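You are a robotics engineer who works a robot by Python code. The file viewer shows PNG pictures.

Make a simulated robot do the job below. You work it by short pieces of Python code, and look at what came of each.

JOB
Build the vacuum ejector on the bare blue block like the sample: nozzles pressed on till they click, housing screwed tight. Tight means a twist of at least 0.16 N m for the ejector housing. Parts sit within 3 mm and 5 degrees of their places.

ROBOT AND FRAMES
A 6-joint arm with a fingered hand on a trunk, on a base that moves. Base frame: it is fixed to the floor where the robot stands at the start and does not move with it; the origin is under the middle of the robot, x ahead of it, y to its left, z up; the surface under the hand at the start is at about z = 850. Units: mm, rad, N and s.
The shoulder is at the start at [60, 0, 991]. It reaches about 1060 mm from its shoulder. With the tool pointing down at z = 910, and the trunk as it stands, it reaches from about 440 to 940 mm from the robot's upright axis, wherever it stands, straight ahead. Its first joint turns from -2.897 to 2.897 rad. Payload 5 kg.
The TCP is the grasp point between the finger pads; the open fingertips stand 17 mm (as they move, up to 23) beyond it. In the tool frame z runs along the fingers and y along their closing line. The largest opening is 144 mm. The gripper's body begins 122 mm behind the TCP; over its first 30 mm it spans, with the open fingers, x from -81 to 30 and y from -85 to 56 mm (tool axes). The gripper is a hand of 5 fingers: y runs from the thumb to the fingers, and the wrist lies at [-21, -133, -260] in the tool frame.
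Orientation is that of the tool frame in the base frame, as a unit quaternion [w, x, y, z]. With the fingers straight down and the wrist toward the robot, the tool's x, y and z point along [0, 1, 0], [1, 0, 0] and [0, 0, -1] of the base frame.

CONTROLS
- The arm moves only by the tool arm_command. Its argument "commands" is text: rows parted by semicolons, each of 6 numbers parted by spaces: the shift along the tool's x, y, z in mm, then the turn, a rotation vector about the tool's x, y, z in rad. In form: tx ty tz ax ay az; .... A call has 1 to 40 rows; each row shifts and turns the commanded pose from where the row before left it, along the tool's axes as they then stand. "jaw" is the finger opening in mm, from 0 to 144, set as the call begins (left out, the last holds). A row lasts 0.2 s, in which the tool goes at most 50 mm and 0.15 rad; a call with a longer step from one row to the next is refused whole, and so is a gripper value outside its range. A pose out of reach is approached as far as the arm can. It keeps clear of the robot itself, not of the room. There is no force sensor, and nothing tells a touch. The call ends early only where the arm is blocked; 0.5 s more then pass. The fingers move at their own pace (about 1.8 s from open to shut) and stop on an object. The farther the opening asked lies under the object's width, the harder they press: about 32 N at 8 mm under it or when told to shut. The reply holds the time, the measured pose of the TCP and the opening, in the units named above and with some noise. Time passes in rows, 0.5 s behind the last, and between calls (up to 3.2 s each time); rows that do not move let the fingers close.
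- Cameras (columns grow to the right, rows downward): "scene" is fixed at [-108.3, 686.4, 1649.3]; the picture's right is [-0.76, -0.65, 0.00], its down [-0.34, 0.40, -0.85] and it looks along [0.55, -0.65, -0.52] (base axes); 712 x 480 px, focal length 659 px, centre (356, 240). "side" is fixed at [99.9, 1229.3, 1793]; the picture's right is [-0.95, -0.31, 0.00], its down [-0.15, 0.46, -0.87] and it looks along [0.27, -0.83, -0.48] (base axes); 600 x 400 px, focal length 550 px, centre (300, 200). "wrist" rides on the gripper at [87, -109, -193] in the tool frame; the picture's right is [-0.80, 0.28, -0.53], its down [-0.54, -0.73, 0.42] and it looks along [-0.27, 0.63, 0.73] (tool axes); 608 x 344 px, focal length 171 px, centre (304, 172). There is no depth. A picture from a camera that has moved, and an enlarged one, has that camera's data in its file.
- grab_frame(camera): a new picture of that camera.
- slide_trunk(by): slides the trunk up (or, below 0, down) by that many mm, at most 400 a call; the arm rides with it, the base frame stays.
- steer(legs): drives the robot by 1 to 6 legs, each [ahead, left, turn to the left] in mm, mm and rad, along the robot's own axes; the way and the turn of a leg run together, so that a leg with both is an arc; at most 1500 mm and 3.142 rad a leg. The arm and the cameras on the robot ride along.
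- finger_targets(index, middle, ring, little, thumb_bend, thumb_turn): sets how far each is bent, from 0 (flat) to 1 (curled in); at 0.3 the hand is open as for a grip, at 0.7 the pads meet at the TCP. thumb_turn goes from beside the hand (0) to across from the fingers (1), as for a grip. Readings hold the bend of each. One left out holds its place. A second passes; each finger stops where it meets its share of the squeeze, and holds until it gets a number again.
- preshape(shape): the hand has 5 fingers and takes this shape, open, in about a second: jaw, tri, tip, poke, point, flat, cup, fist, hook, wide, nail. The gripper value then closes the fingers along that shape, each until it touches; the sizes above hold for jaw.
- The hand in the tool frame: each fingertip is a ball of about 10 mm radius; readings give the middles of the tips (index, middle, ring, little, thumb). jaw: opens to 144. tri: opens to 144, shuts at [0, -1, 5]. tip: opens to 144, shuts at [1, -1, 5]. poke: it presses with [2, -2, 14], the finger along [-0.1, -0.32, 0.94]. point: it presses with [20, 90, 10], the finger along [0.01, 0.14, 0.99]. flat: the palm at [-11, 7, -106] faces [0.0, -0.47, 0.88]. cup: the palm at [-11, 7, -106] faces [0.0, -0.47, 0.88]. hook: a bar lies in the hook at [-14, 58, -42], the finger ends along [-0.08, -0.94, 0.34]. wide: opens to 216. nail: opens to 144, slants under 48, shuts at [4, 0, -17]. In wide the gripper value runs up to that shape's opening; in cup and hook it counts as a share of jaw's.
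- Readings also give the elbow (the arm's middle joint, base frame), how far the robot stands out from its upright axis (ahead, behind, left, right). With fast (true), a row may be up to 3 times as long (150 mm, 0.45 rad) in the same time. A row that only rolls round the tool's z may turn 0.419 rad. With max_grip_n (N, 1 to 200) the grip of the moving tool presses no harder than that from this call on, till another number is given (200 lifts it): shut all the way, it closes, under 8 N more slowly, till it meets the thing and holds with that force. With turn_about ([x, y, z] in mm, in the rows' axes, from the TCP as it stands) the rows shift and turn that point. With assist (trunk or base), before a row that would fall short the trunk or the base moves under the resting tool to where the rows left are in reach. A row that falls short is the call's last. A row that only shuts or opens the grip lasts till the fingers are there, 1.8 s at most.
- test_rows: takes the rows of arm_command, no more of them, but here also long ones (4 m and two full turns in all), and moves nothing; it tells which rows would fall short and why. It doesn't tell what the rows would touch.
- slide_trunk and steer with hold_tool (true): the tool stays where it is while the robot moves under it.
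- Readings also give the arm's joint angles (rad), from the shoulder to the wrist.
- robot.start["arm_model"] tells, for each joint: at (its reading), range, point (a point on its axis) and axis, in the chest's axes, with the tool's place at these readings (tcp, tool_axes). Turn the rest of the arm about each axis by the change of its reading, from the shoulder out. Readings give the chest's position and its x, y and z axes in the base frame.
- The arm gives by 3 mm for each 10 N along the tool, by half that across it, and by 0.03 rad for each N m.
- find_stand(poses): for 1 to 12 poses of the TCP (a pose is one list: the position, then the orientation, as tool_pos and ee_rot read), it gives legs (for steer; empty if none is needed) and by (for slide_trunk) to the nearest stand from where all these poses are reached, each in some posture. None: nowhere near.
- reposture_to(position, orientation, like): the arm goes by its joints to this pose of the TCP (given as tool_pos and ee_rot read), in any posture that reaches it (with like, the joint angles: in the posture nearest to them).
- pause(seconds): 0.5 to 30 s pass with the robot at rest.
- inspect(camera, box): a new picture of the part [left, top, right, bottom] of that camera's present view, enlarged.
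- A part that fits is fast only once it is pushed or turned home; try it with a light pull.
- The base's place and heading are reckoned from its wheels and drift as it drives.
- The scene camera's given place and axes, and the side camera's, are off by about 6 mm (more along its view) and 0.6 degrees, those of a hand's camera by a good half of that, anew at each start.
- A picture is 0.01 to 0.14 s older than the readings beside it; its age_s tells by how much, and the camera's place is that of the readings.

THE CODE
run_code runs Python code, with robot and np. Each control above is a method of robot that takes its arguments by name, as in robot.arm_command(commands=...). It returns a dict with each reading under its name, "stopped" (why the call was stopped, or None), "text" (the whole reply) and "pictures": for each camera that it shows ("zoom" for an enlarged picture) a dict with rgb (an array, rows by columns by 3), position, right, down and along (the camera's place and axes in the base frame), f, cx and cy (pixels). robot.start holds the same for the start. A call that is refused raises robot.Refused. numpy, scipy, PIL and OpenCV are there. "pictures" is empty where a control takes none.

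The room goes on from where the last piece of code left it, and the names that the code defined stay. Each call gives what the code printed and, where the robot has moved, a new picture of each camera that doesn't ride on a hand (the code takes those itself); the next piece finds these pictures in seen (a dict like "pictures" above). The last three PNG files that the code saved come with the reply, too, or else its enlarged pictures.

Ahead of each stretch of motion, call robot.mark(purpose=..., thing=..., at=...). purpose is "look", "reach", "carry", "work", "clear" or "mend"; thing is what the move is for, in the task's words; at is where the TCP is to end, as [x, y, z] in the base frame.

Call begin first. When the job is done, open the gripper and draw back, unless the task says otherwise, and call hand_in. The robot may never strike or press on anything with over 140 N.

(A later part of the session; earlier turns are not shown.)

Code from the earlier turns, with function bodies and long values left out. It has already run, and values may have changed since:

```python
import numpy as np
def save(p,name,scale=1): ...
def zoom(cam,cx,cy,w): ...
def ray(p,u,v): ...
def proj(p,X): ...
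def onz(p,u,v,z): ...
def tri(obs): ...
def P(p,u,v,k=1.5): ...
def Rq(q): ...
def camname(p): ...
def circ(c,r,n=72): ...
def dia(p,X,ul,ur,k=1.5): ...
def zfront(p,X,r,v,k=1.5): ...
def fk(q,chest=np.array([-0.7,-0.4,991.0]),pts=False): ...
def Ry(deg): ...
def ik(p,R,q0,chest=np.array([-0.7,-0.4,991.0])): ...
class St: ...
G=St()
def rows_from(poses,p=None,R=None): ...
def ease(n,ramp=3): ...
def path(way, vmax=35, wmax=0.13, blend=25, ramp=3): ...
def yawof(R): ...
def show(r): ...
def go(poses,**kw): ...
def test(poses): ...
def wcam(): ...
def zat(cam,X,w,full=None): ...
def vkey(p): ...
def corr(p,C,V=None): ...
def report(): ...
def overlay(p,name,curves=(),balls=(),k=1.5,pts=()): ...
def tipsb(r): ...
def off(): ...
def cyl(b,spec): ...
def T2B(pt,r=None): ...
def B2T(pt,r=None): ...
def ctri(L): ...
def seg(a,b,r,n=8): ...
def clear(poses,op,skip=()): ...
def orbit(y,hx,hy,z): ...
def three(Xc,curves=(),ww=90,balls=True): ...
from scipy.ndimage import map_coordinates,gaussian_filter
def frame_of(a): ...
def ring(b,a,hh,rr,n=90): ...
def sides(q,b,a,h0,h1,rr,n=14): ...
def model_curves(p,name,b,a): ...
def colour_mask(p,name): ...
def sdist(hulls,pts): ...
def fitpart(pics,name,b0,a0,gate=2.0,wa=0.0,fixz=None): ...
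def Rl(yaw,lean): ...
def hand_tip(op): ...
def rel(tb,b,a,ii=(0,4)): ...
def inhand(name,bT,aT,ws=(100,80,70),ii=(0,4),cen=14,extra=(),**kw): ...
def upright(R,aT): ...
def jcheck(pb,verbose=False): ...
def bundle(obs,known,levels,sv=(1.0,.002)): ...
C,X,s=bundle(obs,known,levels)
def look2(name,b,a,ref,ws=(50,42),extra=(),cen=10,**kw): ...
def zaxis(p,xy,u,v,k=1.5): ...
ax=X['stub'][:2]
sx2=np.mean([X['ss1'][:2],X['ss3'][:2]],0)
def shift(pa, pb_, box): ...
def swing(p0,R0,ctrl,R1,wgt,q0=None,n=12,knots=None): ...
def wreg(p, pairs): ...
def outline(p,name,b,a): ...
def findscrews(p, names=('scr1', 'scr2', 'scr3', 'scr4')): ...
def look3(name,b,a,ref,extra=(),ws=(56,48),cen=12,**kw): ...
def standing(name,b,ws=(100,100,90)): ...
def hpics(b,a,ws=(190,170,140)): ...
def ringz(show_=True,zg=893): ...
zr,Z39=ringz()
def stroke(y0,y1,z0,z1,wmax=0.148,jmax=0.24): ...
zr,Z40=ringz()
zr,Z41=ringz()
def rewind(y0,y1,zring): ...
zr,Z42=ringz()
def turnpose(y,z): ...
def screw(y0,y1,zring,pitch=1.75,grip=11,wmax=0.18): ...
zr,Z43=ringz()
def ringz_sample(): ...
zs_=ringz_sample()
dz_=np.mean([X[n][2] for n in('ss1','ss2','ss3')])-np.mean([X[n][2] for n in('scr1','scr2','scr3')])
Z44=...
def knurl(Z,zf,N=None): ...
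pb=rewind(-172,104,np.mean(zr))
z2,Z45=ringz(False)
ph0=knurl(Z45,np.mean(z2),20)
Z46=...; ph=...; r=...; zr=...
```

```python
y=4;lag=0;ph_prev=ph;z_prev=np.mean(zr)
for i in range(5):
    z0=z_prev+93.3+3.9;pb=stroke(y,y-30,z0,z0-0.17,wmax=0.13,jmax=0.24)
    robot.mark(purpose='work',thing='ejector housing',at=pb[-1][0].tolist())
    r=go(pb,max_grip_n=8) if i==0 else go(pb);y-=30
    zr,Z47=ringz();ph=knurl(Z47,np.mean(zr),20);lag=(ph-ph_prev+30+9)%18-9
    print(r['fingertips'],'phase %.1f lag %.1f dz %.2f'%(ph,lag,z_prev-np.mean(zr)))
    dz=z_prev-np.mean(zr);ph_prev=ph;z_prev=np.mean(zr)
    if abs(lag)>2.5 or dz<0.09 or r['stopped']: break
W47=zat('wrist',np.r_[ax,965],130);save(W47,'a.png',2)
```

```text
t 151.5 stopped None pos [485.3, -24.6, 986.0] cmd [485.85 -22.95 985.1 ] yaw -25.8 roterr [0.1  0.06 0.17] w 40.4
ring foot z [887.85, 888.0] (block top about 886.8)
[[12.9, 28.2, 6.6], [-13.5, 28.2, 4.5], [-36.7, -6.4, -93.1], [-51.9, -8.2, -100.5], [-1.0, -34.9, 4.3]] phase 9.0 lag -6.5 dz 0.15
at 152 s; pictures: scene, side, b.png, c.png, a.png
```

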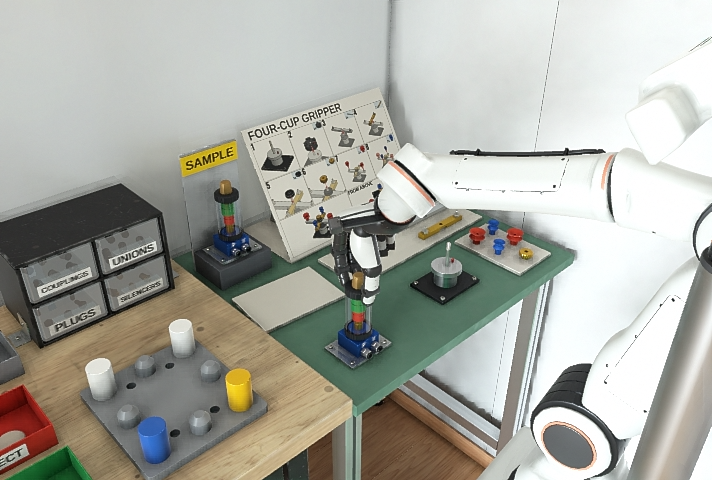

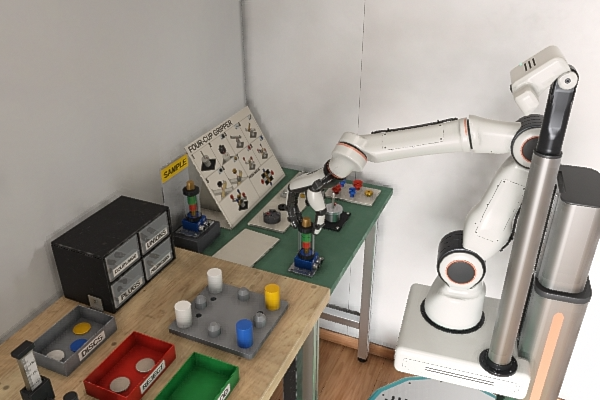

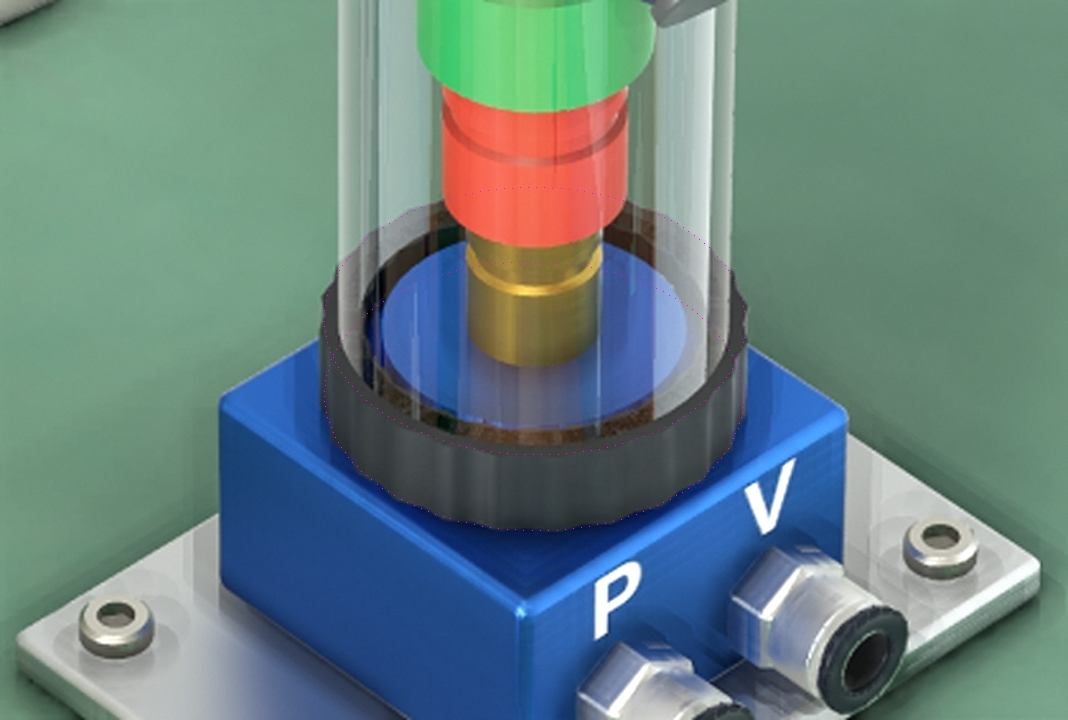

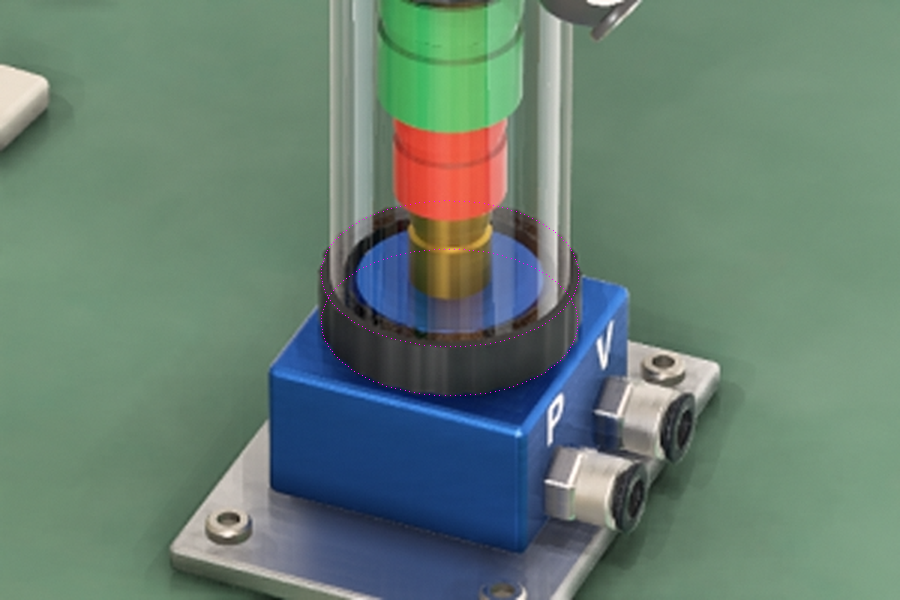

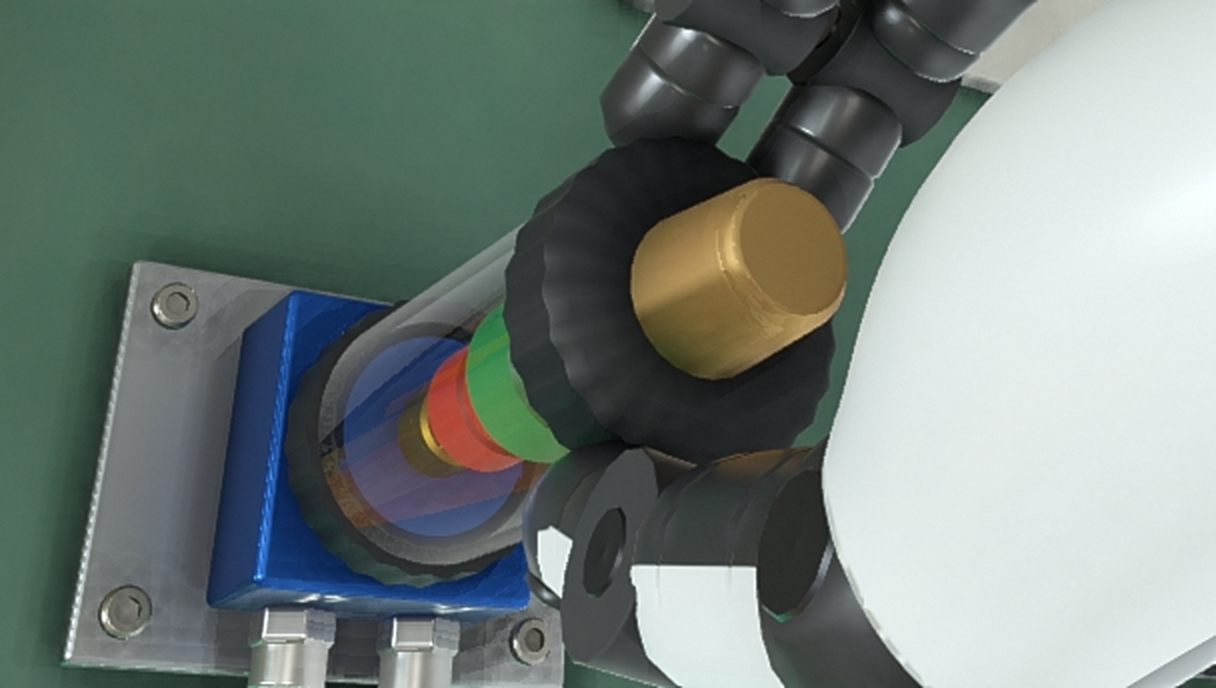

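```python
def handyaw(names=('scr1','scr2','scr3','scr4')):
    # true turn of the hand about the vertical, from the plate's screws in the wrist picture
    W=zat('wrist',np.r_[ax,862],125);return W
def step(dy,**kw):
    global y,ph_prev,z_prev
    z0=z_prev+93.3+3.9;pb=[turnpose(y-dy*s_,z0) for s_ in ease(max(2,int(np.ceil(dy/3))),1.5)]
    robot.mark(purpose='work',thing='ejector housing',at=pb[-1][0].tolist())
    r=go(([(G.p.copy(),G.R)]*2 if kw else [])+pb,**kw);y-=dy
    zr,Z=ringz();ph=knurl(Z,np.mean(zr),20);turned=(ph_prev-ph+3)%18-3
    print(r['fingertips'],'phase %.1f turned %.1f of %.1f dz %.2f'%(ph,turned,dy,z_prev-np.mean(zr)))
    ph_prev=ph;z_prev=np.mean(zr)
    W=zat('wrist',np.r_[ax,965],130);save(W,'a.png',2);return Z,W
Z48,W48=step(8)
```

```text
t 152.4 stopped None pos [484.8, -25.0, 986.1] cmd [485.76 -23.18 985.12] yaw -33.8 roterr [0.26 0.01 0.21] w 40.4
ring foot z [887.8, 887.95] (block top about 886.8)
[[13.4, 29.4, 6.4], [-12.4, 27.4, 5.3], [-36.7, -6.4, -93.1], [-51.9, -8.2, -100.5], [0.2, -33.8, 3.5]] phase 17.5 turned 9.5 of 8.0 dz 0.05
at 152 s; pictures: scene, side, b.png, c.png, a.png
```

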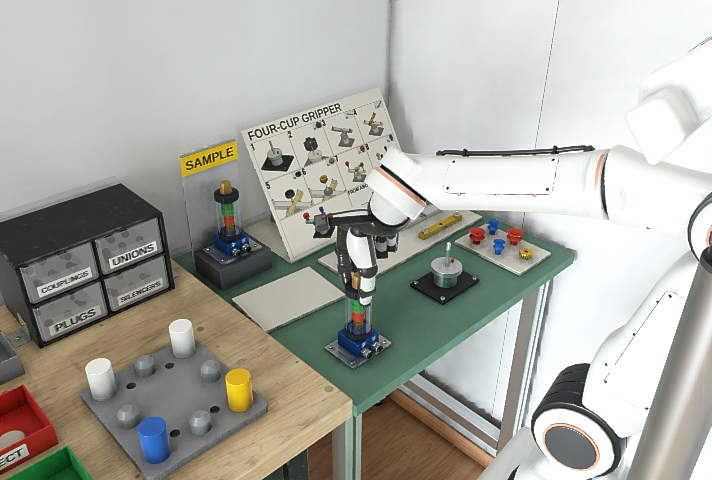

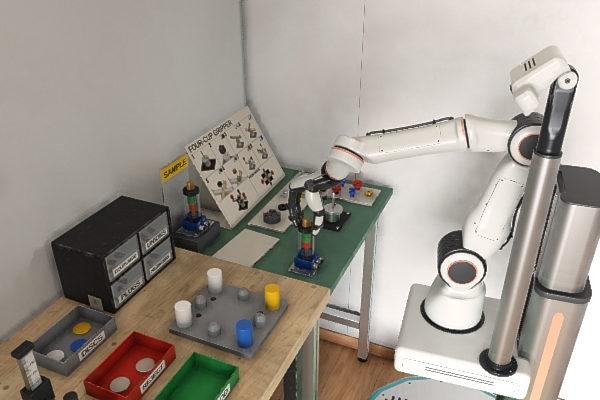

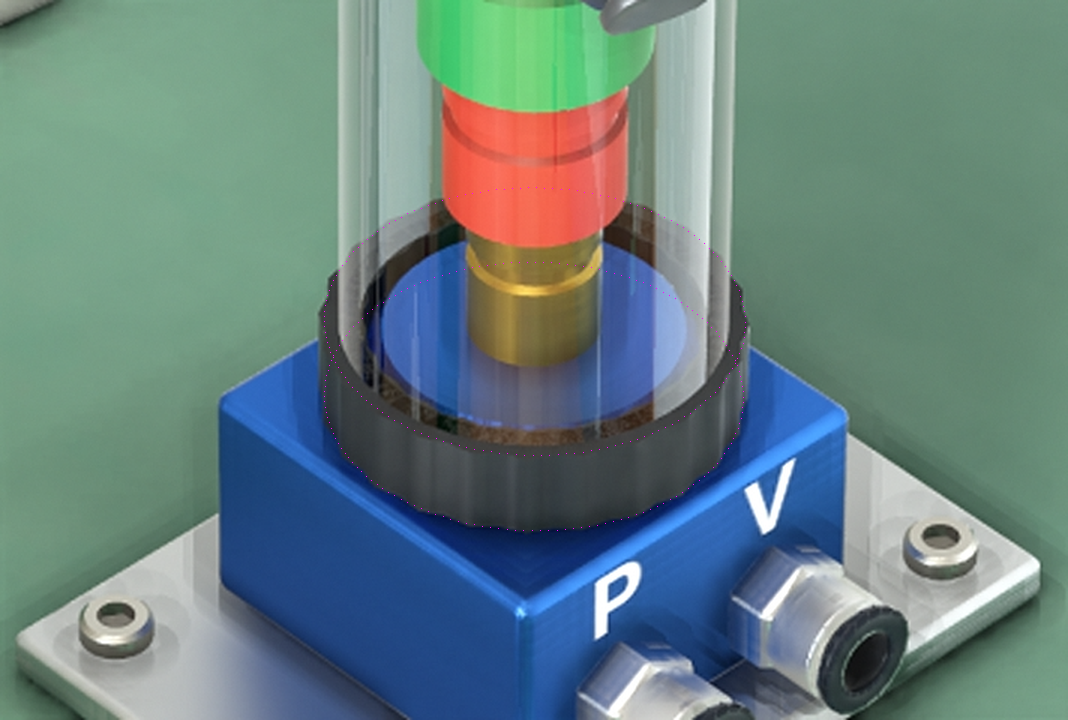

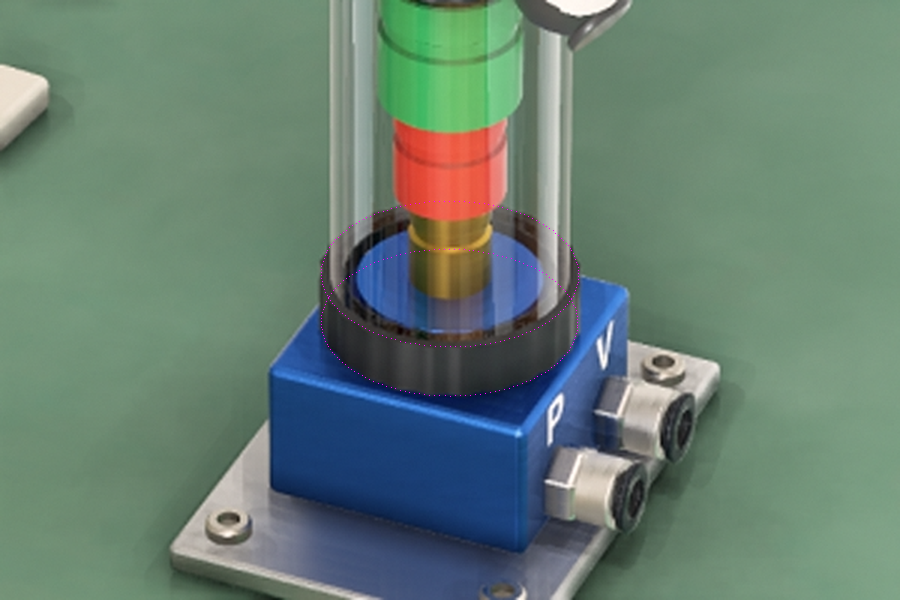

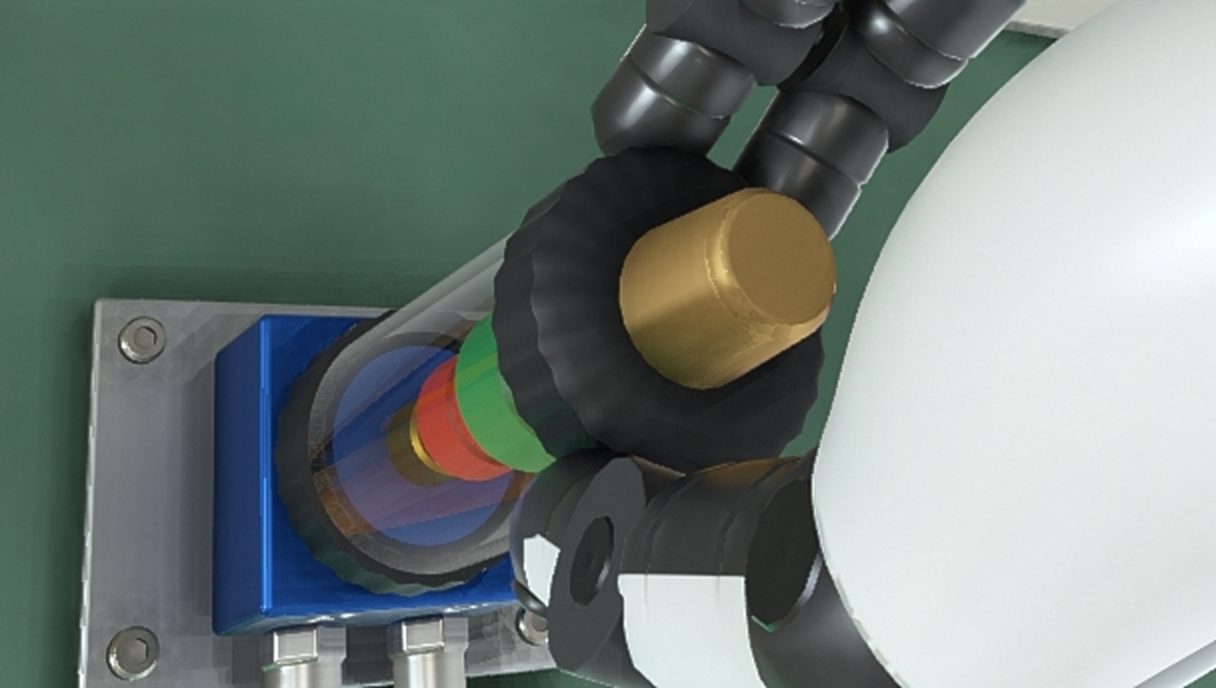

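```python
for i in range(6):
    p_=ph_prev
    Z49,W49=step(12)
    turned=(p_-ph_prev+3)%18-3
    if turned<8.5 or G.last['stopped']: break
```

```text
t 153.4 stopped None pos [483.7, -25.8, 986.7] cmd [485.56 -23.51 985.07] yaw -46.0 roterr [ 0.17 -0.43  0.05] w 40.6
ring foot z [887.75, 887.85] (block top about 886.8)
[[13.4, 29.4, 6.4], [-12.4, 27.4, 5.3], [-36.7, -6.4, -93.1], [-51.9, -8.2, -100.5], [0.2, -33.8, 3.5]] phase 3.8 turned 13.7 of 12.0 dz 0.08
t 154.6 stopped None pos [483.4, -26.0, 986.4] cmd [485.31 -23.79 985.  ] yaw -58.1 roterr [ 0.17 -0.19 -0.09] w 40.4
ring foot z [887.7, 887.8] (block top about 886.8)
[[13.4, 29.4, 6.4], [-12.4, 27.4, 5.3], [-36.7, -6.4, -93.1], [-51.9, -8.2, -100.5], [0.8, -34.7, 3.9]] phase 5.6 turned -1.8 of 12.0 dz 0.05
at 155 s; pictures: scene, side, b.png, c.png, a.png
```

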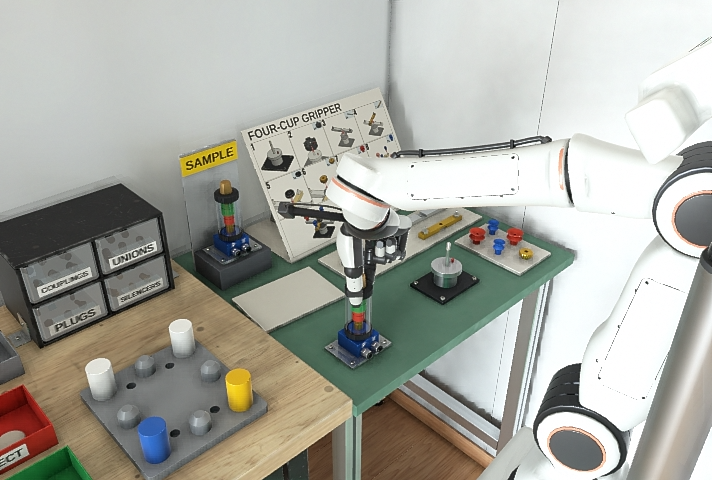

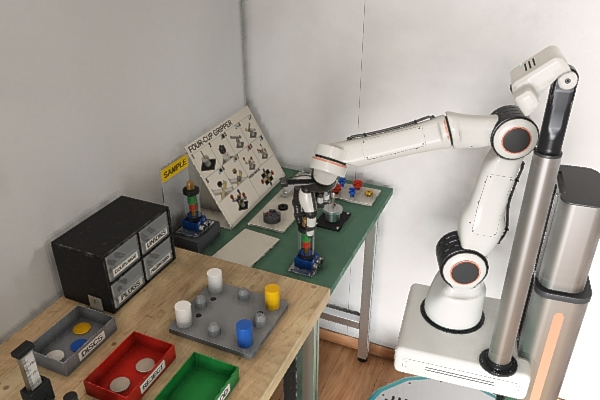

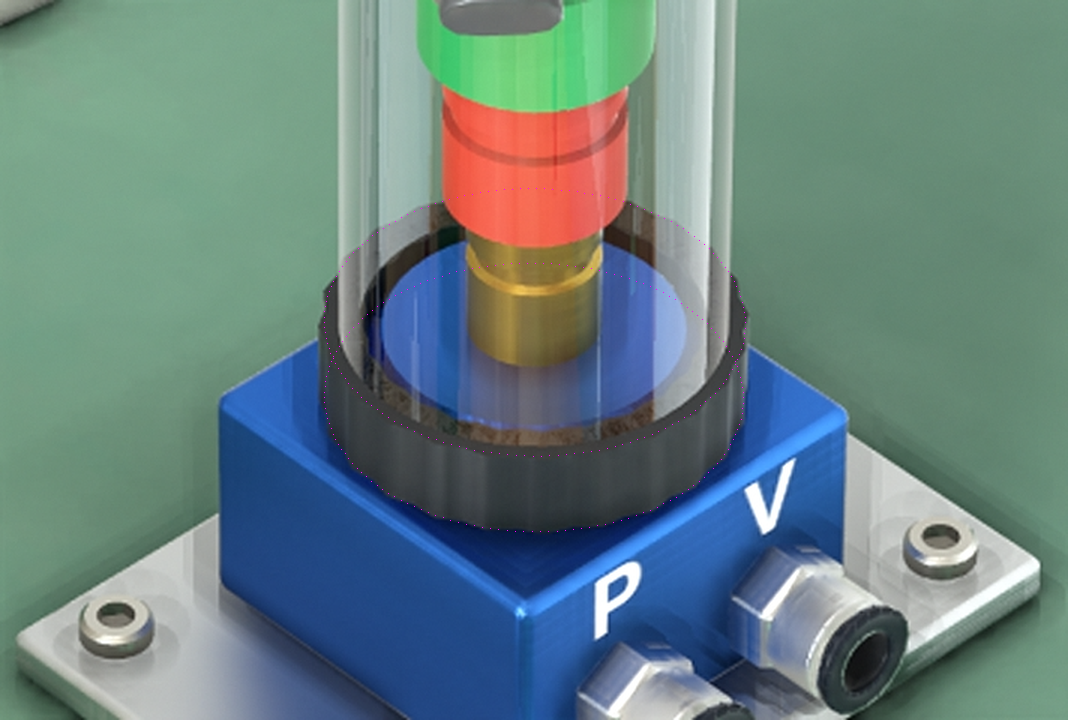

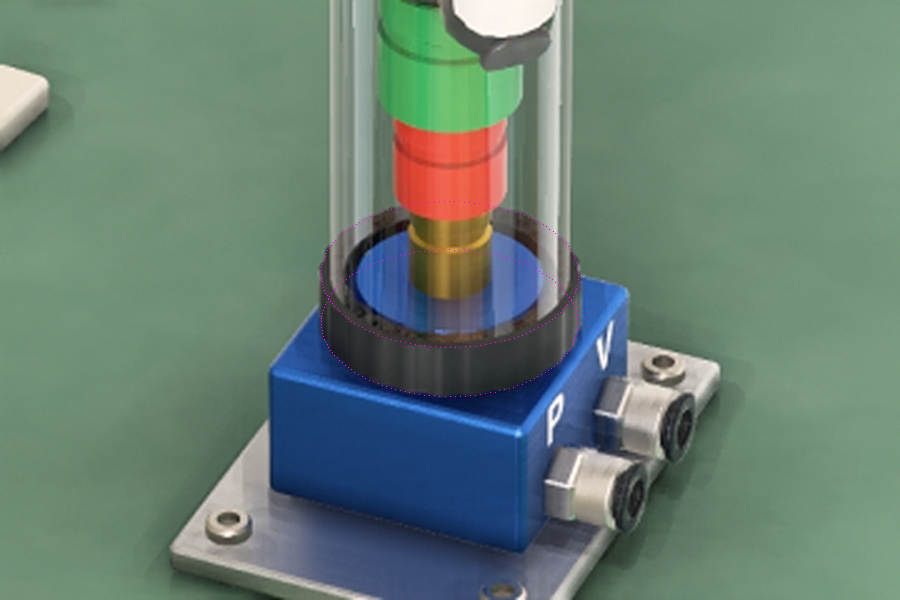

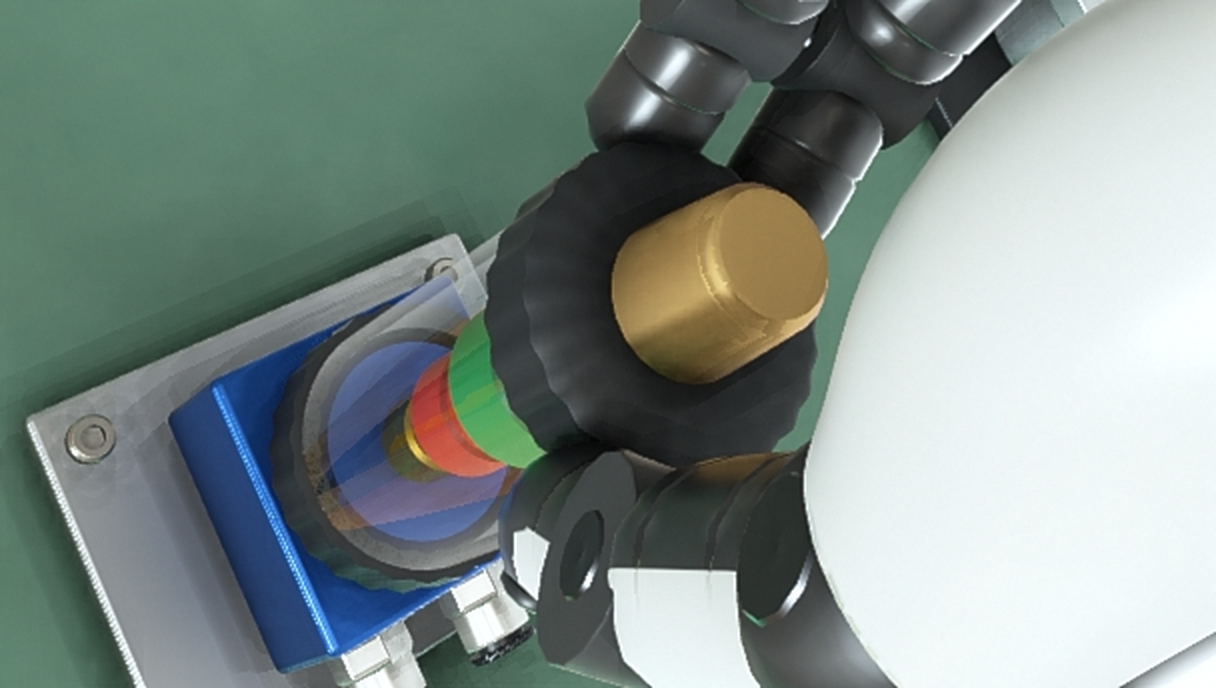

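```python
from PIL import Image
for n in ('Z46','Z47','Z48','Z49'):
    Zk=globals().get(n)
    if Zk is None: print(n,'none');continue
    print(n,knurl(Zk,887.8),[ (N,round(knurl(Zk,887.8,N),1)) for N in (20,22,24)])
zr,Znow=ringz()
ims=[np.asarray(globals()[n]['rgb']) for n in ('W46','W47','W48','W49') if n in globals()]
print([i.shape for i in ims])
h=min(i.shape[0] for i in ims);w=min(i.shape[1] for i in ims)
ims=[i[:h,:w] for i in ims]
Image.fromarray(np.vstack([np.hstack(ims[:2]),np.hstack(ims[2:])])).save('a.png')
```

```text
Z46 [(16, 1569), (18, 2428), (20, 2508), (22, 1648), (24, 517), (26, 1627), (28, 2668), (30, 2765)] [(20, np.float64(9.5)), (22, np.float64(4.2)), (24, np.float64(12.5))]
Z47 [(16, 1204), (18, 1938), (20, 2886), (22, 3056), (24, 2701), (26, 2240), (28, 1754), (30, 1610)] [(20, np.float64(9.0)), (22, np.float64(3.6)), (24, np.float64(13.8))]
Z48 [(16, 1306), (18, 2473), (20, 2862), (22, 2611), (24, 2143), (26, 1821), (28, 2031), (30, 1764)] [(20, np.float64(17.5)), (22, np.float64(11.9)), (24, np.float64(6.7))]
Z49 [(16, 1487), (18, 2398), (20, 3017), (22, 2691), (24, 1795), (26, 1789), (28, 2704), (30, 2719)] [(20, np.float64(5.5)), (22, np.float64(0.4)), (24, np.float64(10.6))]
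ring foot z [887.7, 887.8] (block top about 886.8)
[(344, 608, 3), (344, 608, 3), (344, 608, 3), (344, 608, 3)]
at 155 s; pictures: b.png, c.png, a.png
```

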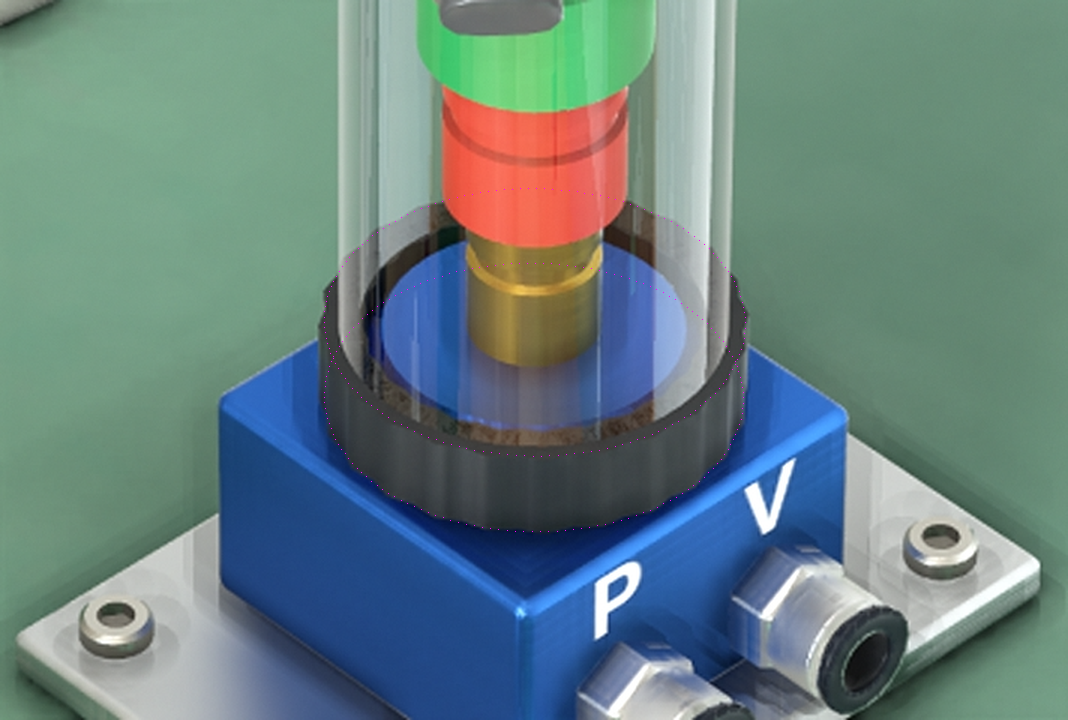

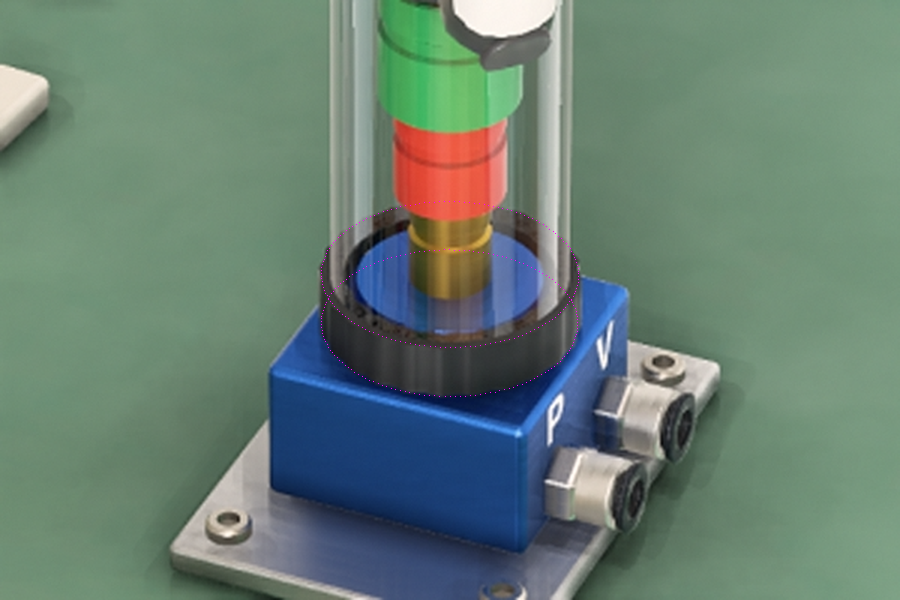

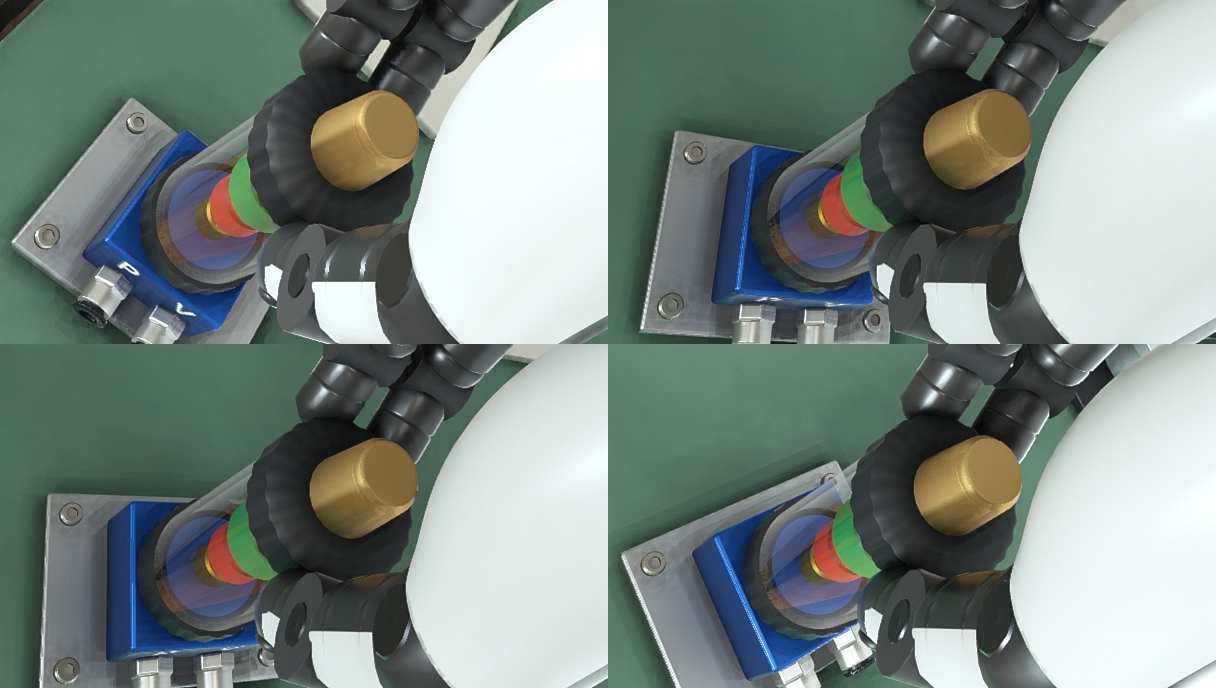

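```python
def unroll(z,zf,r=24.7,h0=-2,h1=14,span=80):
    q=corr(z,C);I=np.asarray(z['rgb']).astype(float);v=q['position'][:2]-ax;a0=np.arctan2(v[1],v[0])
    an=a0+np.radians(np.linspace(-span,span,span*14+1));rows=[]
    for hh in np.linspace(h1,h0,int((h1-h0)*10)):
        uv=proj(q,np.c_[ax[0]+r*np.cos(an),ax[1]+r*np.sin(an),np.full(len(an),zf+hh)])-.5
        rows.append(np.stack([map_coordinates(I[...,c],[uv[:,1],uv[:,0]],order=1) for c in range(3)],-1))
    return np.array(rows)
U=[unroll(Zk[0],887.8) for Zk in (Z46,Z47,Z48,Z49,Znow)]
Image.fromarray(np.clip(np.vstack(U)*2.2,0,255).astype(np.uint8)).save('a.png')
Wn=zat('wrist',np.r_[ax,980],75);save(Wn,'b.png',2)
```

```text
at 155 s; pictures: a.png, b.png
```

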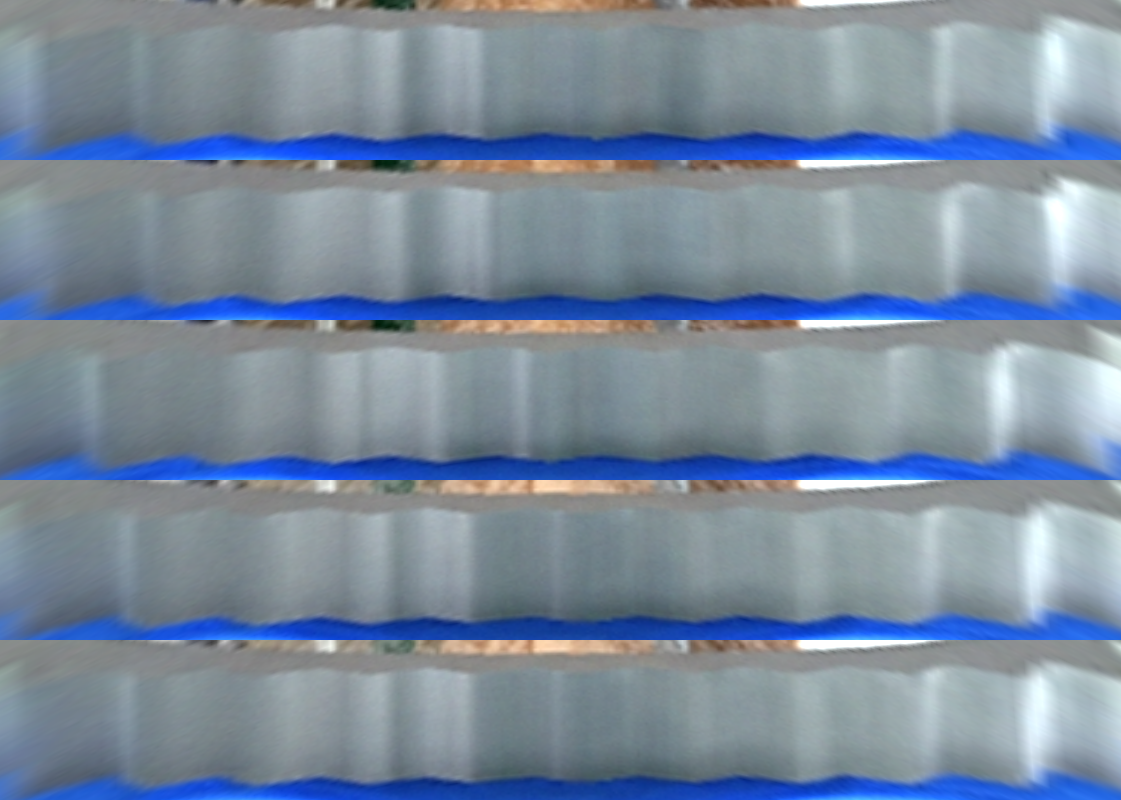

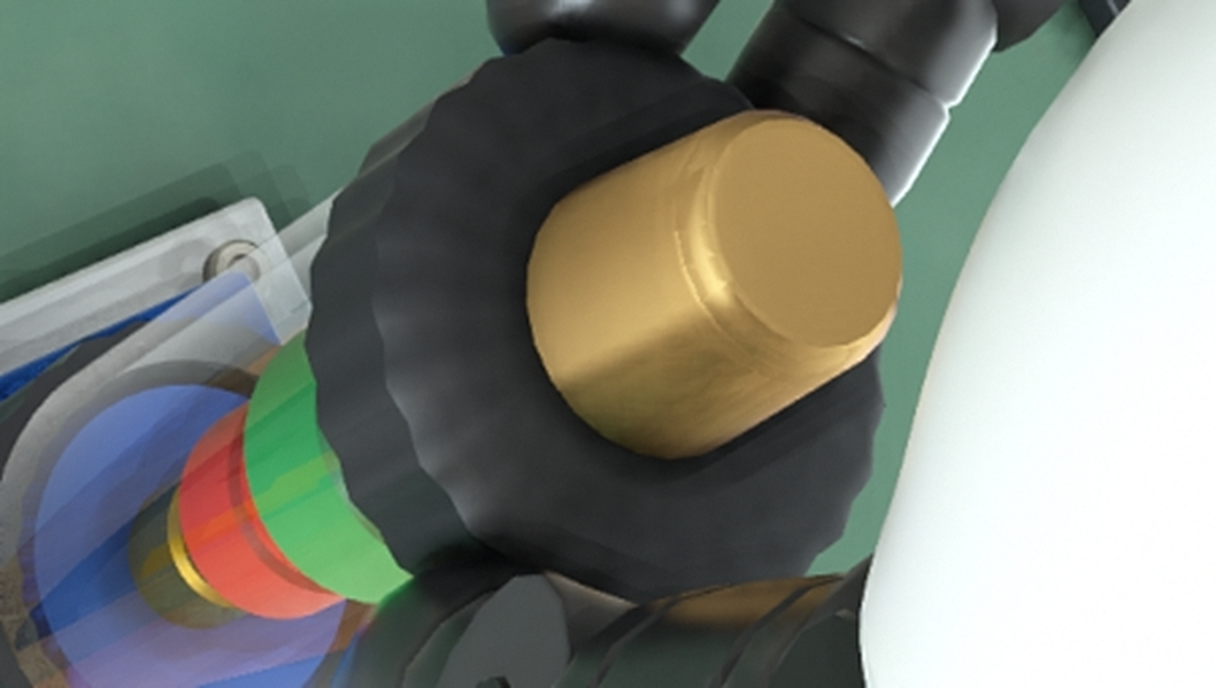

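```python
def phase24(Z,zf=887.8):
    z=Z[0];q=corr(z,C);I=np.asarray(z['rgb']).astype(float);blue=gaussian_filter((I[...,2]-I[...,0])/(I.sum(2)+30),0.7)
    v=q['position'][:2]-ax;a0=np.arctan2(v[1],v[0]);an=a0+np.radians(np.linspace(-55,55,221));zs=np.arange(zf-2,zf+3,0.05);g=[]
    for a in an:
        uv=proj(q,np.c_[np.full(len(zs),ax[0]+24.7*np.cos(a)),np.full(len(zs),ax[1]+24.7*np.sin(a)),zs])-.5
        b=map_coordinates(blue,[uv[:,1],uv[:,0]],order=1);lo,hi=b[-15:].mean(),b[:10].mean()
        g.append(np.clip((b-lo)/(hi-lo),0,1).sum()*0.05)
    g=np.array(g);g=g-gaussian_filter(g,20);w=np.hanning(len(g));c=(g*w*np.exp(-1j*24*an)).sum()
    return np.degrees(-np.angle(c)/24)%15,abs(c)/w.sum()*2
for Zk in (Z46,Z47,Z48,Z49,Znow): print(np.round(phase24(Zk),2))
ph_prev=phase24(Znow)[0]
def yawmeas(r):
    from scipy.spatial.transform import Rotation as Rr
    q=r['ee_rot'];R=Rr.from_quat([q[1],q[2],q[3],q[0]]).as_matrix();return np.degrees(Rr.from_matrix(R@G.R.T).as_rotvec())
def step(dy,**kw):
    global y,ph_prev,z_prev
    z0=z_prev+93.3+3.9;pb=[turnpose(y-dy*s_,z0) for s_ in ease(max(2,int(np.ceil(dy/4))),1.5)]
    robot.mark(purpose='work',thing='ejector housing',at=pb[-1][0].tolist())
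    r=go(([(G.p.copy(),G.R)]*2 if kw else [])+pb,**kw);y-=dy
    zr,Z=ringz(False);ph,amp=phase24(Z);lag=(dy-(ph_prev-ph)+3)%15-3
    print('y',y,r['fingertips'],'phase %.1f (amp %.2f) lag %.1f of %.1f dz %.2f'%(ph,amp,lag,dy,z_prev-np.mean(zr)),'rot err',yawmeas(r).round(2))
    ph_prev=ph;z_prev=np.mean(zr)
    W=zat('wrist',np.r_[ax,980],75);save(W,'a.png',2);return Z,W
Z50,W50=step(12,max_grip_n=11,jaw=0)
```

```text
[7.69 0.23]
[8.73 0.24]
[0.69 0.24]
[5.59 0.22]
[5.65 0.23]
t 155.9 stopped None pos [483.3, -25.9, 986.3] cmd [485.   -24.03 984.95] yaw -70.0 roterr [ 0.02 -0.11  0.04] w 40.8
ring foot z [887.65, 887.7] (block top about 886.8)
y -70 [[13.3, 27.5, 4.8], [-12.9, 27.9, 5.2], [-36.7, -6.4, -93.1], [-51.9, -8.2, -100.5], [0.8, -34.7, 3.9]] phase 8.6 (amp 0.24) lag -0.1 of 12.0 dz 0.08 rot err [ 0.02 -0.11  0.04]
at 156 s; pictures: scene, side, a.png
```

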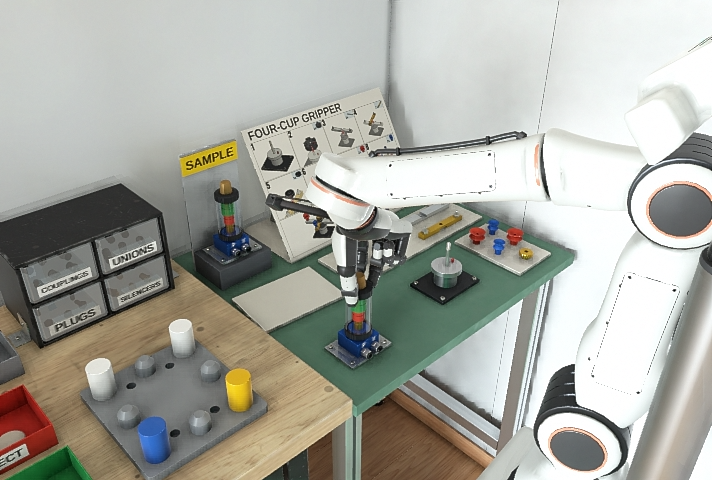

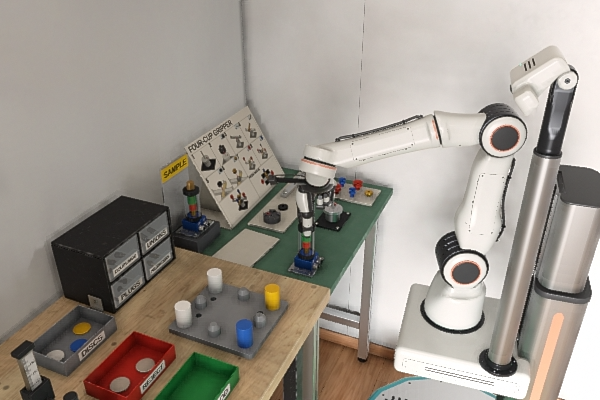

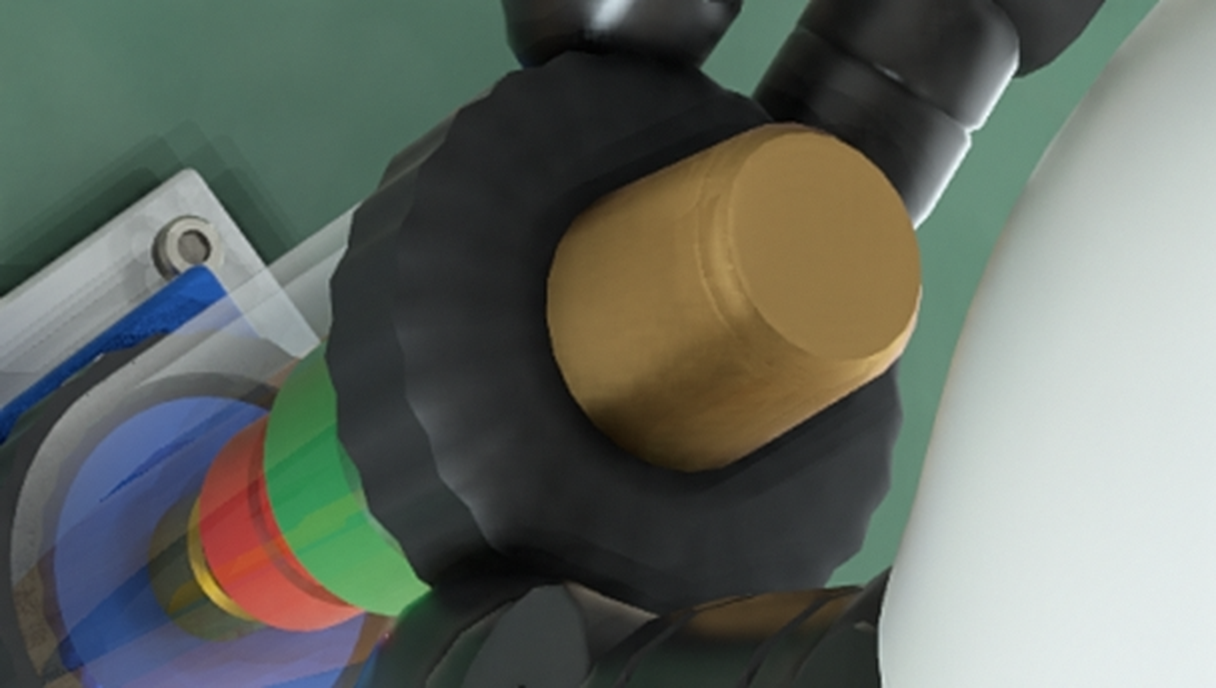

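```python
Z51,W51=step(25)
```

```text
t 157.5 stopped None pos [483.3, -25.4, 986.2] cmd [484.27 -24.31 984.87] yaw -94.8 roterr [-0.11  0.    0.19] w 40.4
ring foot z [887.5, 887.6] (block top about 886.8)
y -95 [[13.3, 27.5, 4.8], [-13.7, 27.8, 5.6], [-36.7, -6.4, -93.1], [-51.9, -8.2, -100.5], [-1.1, -34.4, 3.7]] phase 0.5 (amp 0.25) lag 1.9 of 25.0 dz 0.12 rot err [-0.11  0.    0.19]
at 157 s; pictures: scene, side, a.png
```

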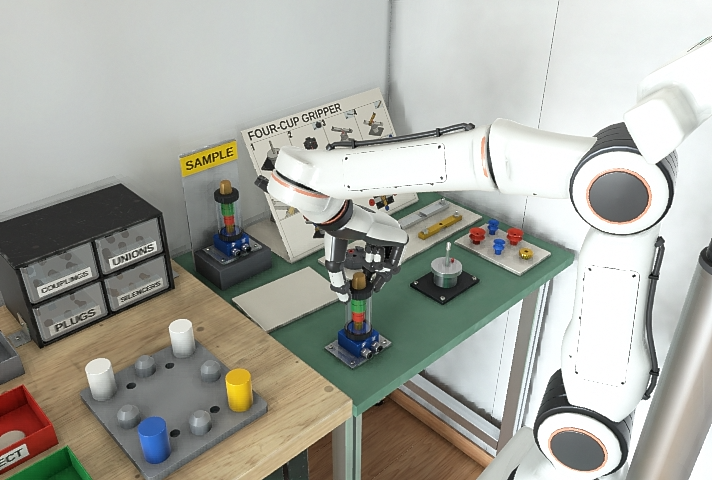

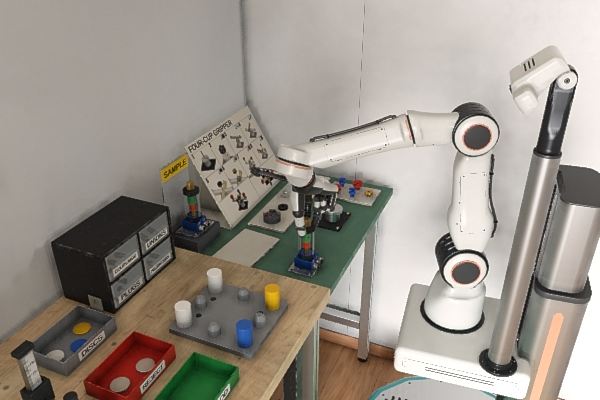

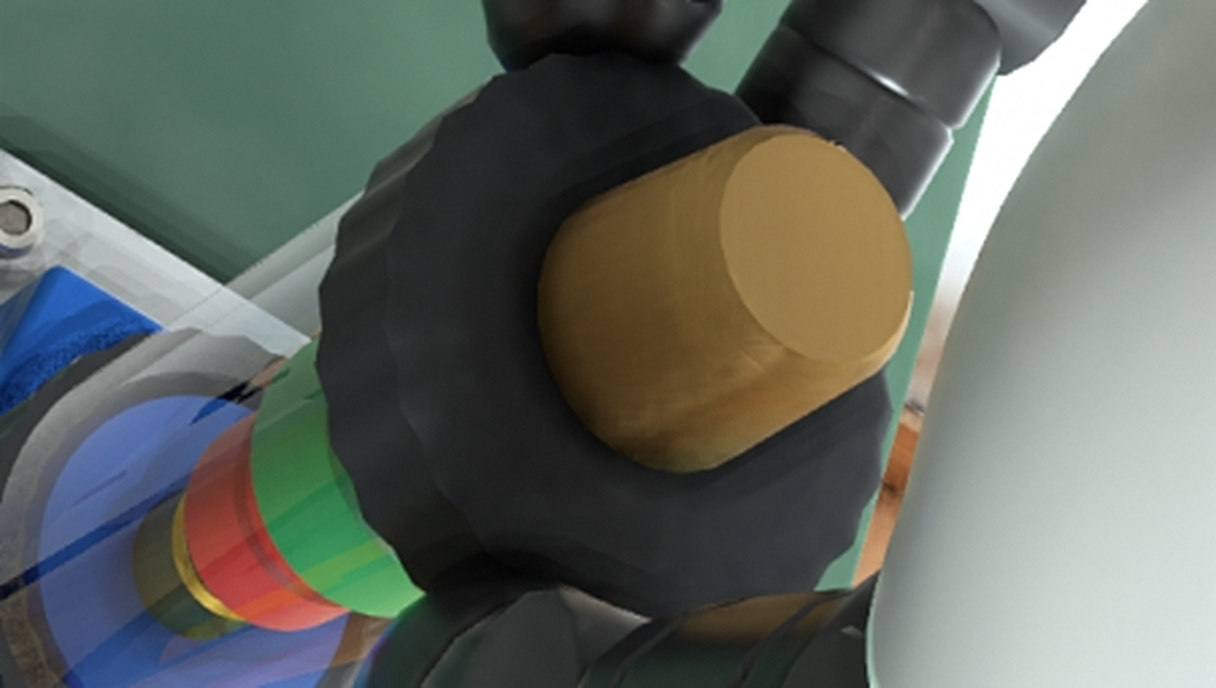

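```python
Z52,W52=step(12)
```

```text
t 158.3 stopped None pos [484.2, -24.4, 986.9] cmd [483.91 -24.29 984.75] yaw -106.8 roterr [ 0.1  -0.13  0.21] w 40.9
ring foot z [887.35, 887.55] (block top about 886.8)
y -107 [[12.0, 28.5, 5.2], [-13.7, 27.8, 5.6], [-36.7, -6.4, -93.1], [-51.9, -8.2, -100.5], [-1.1, -34.4, 3.7]] phase 4.3 (amp 0.25) lag 0.8 of 12.0 dz 0.10 rot err [ 0.1  -0.13  0.21]
at 158 s; pictures: scene, side, a.png
```

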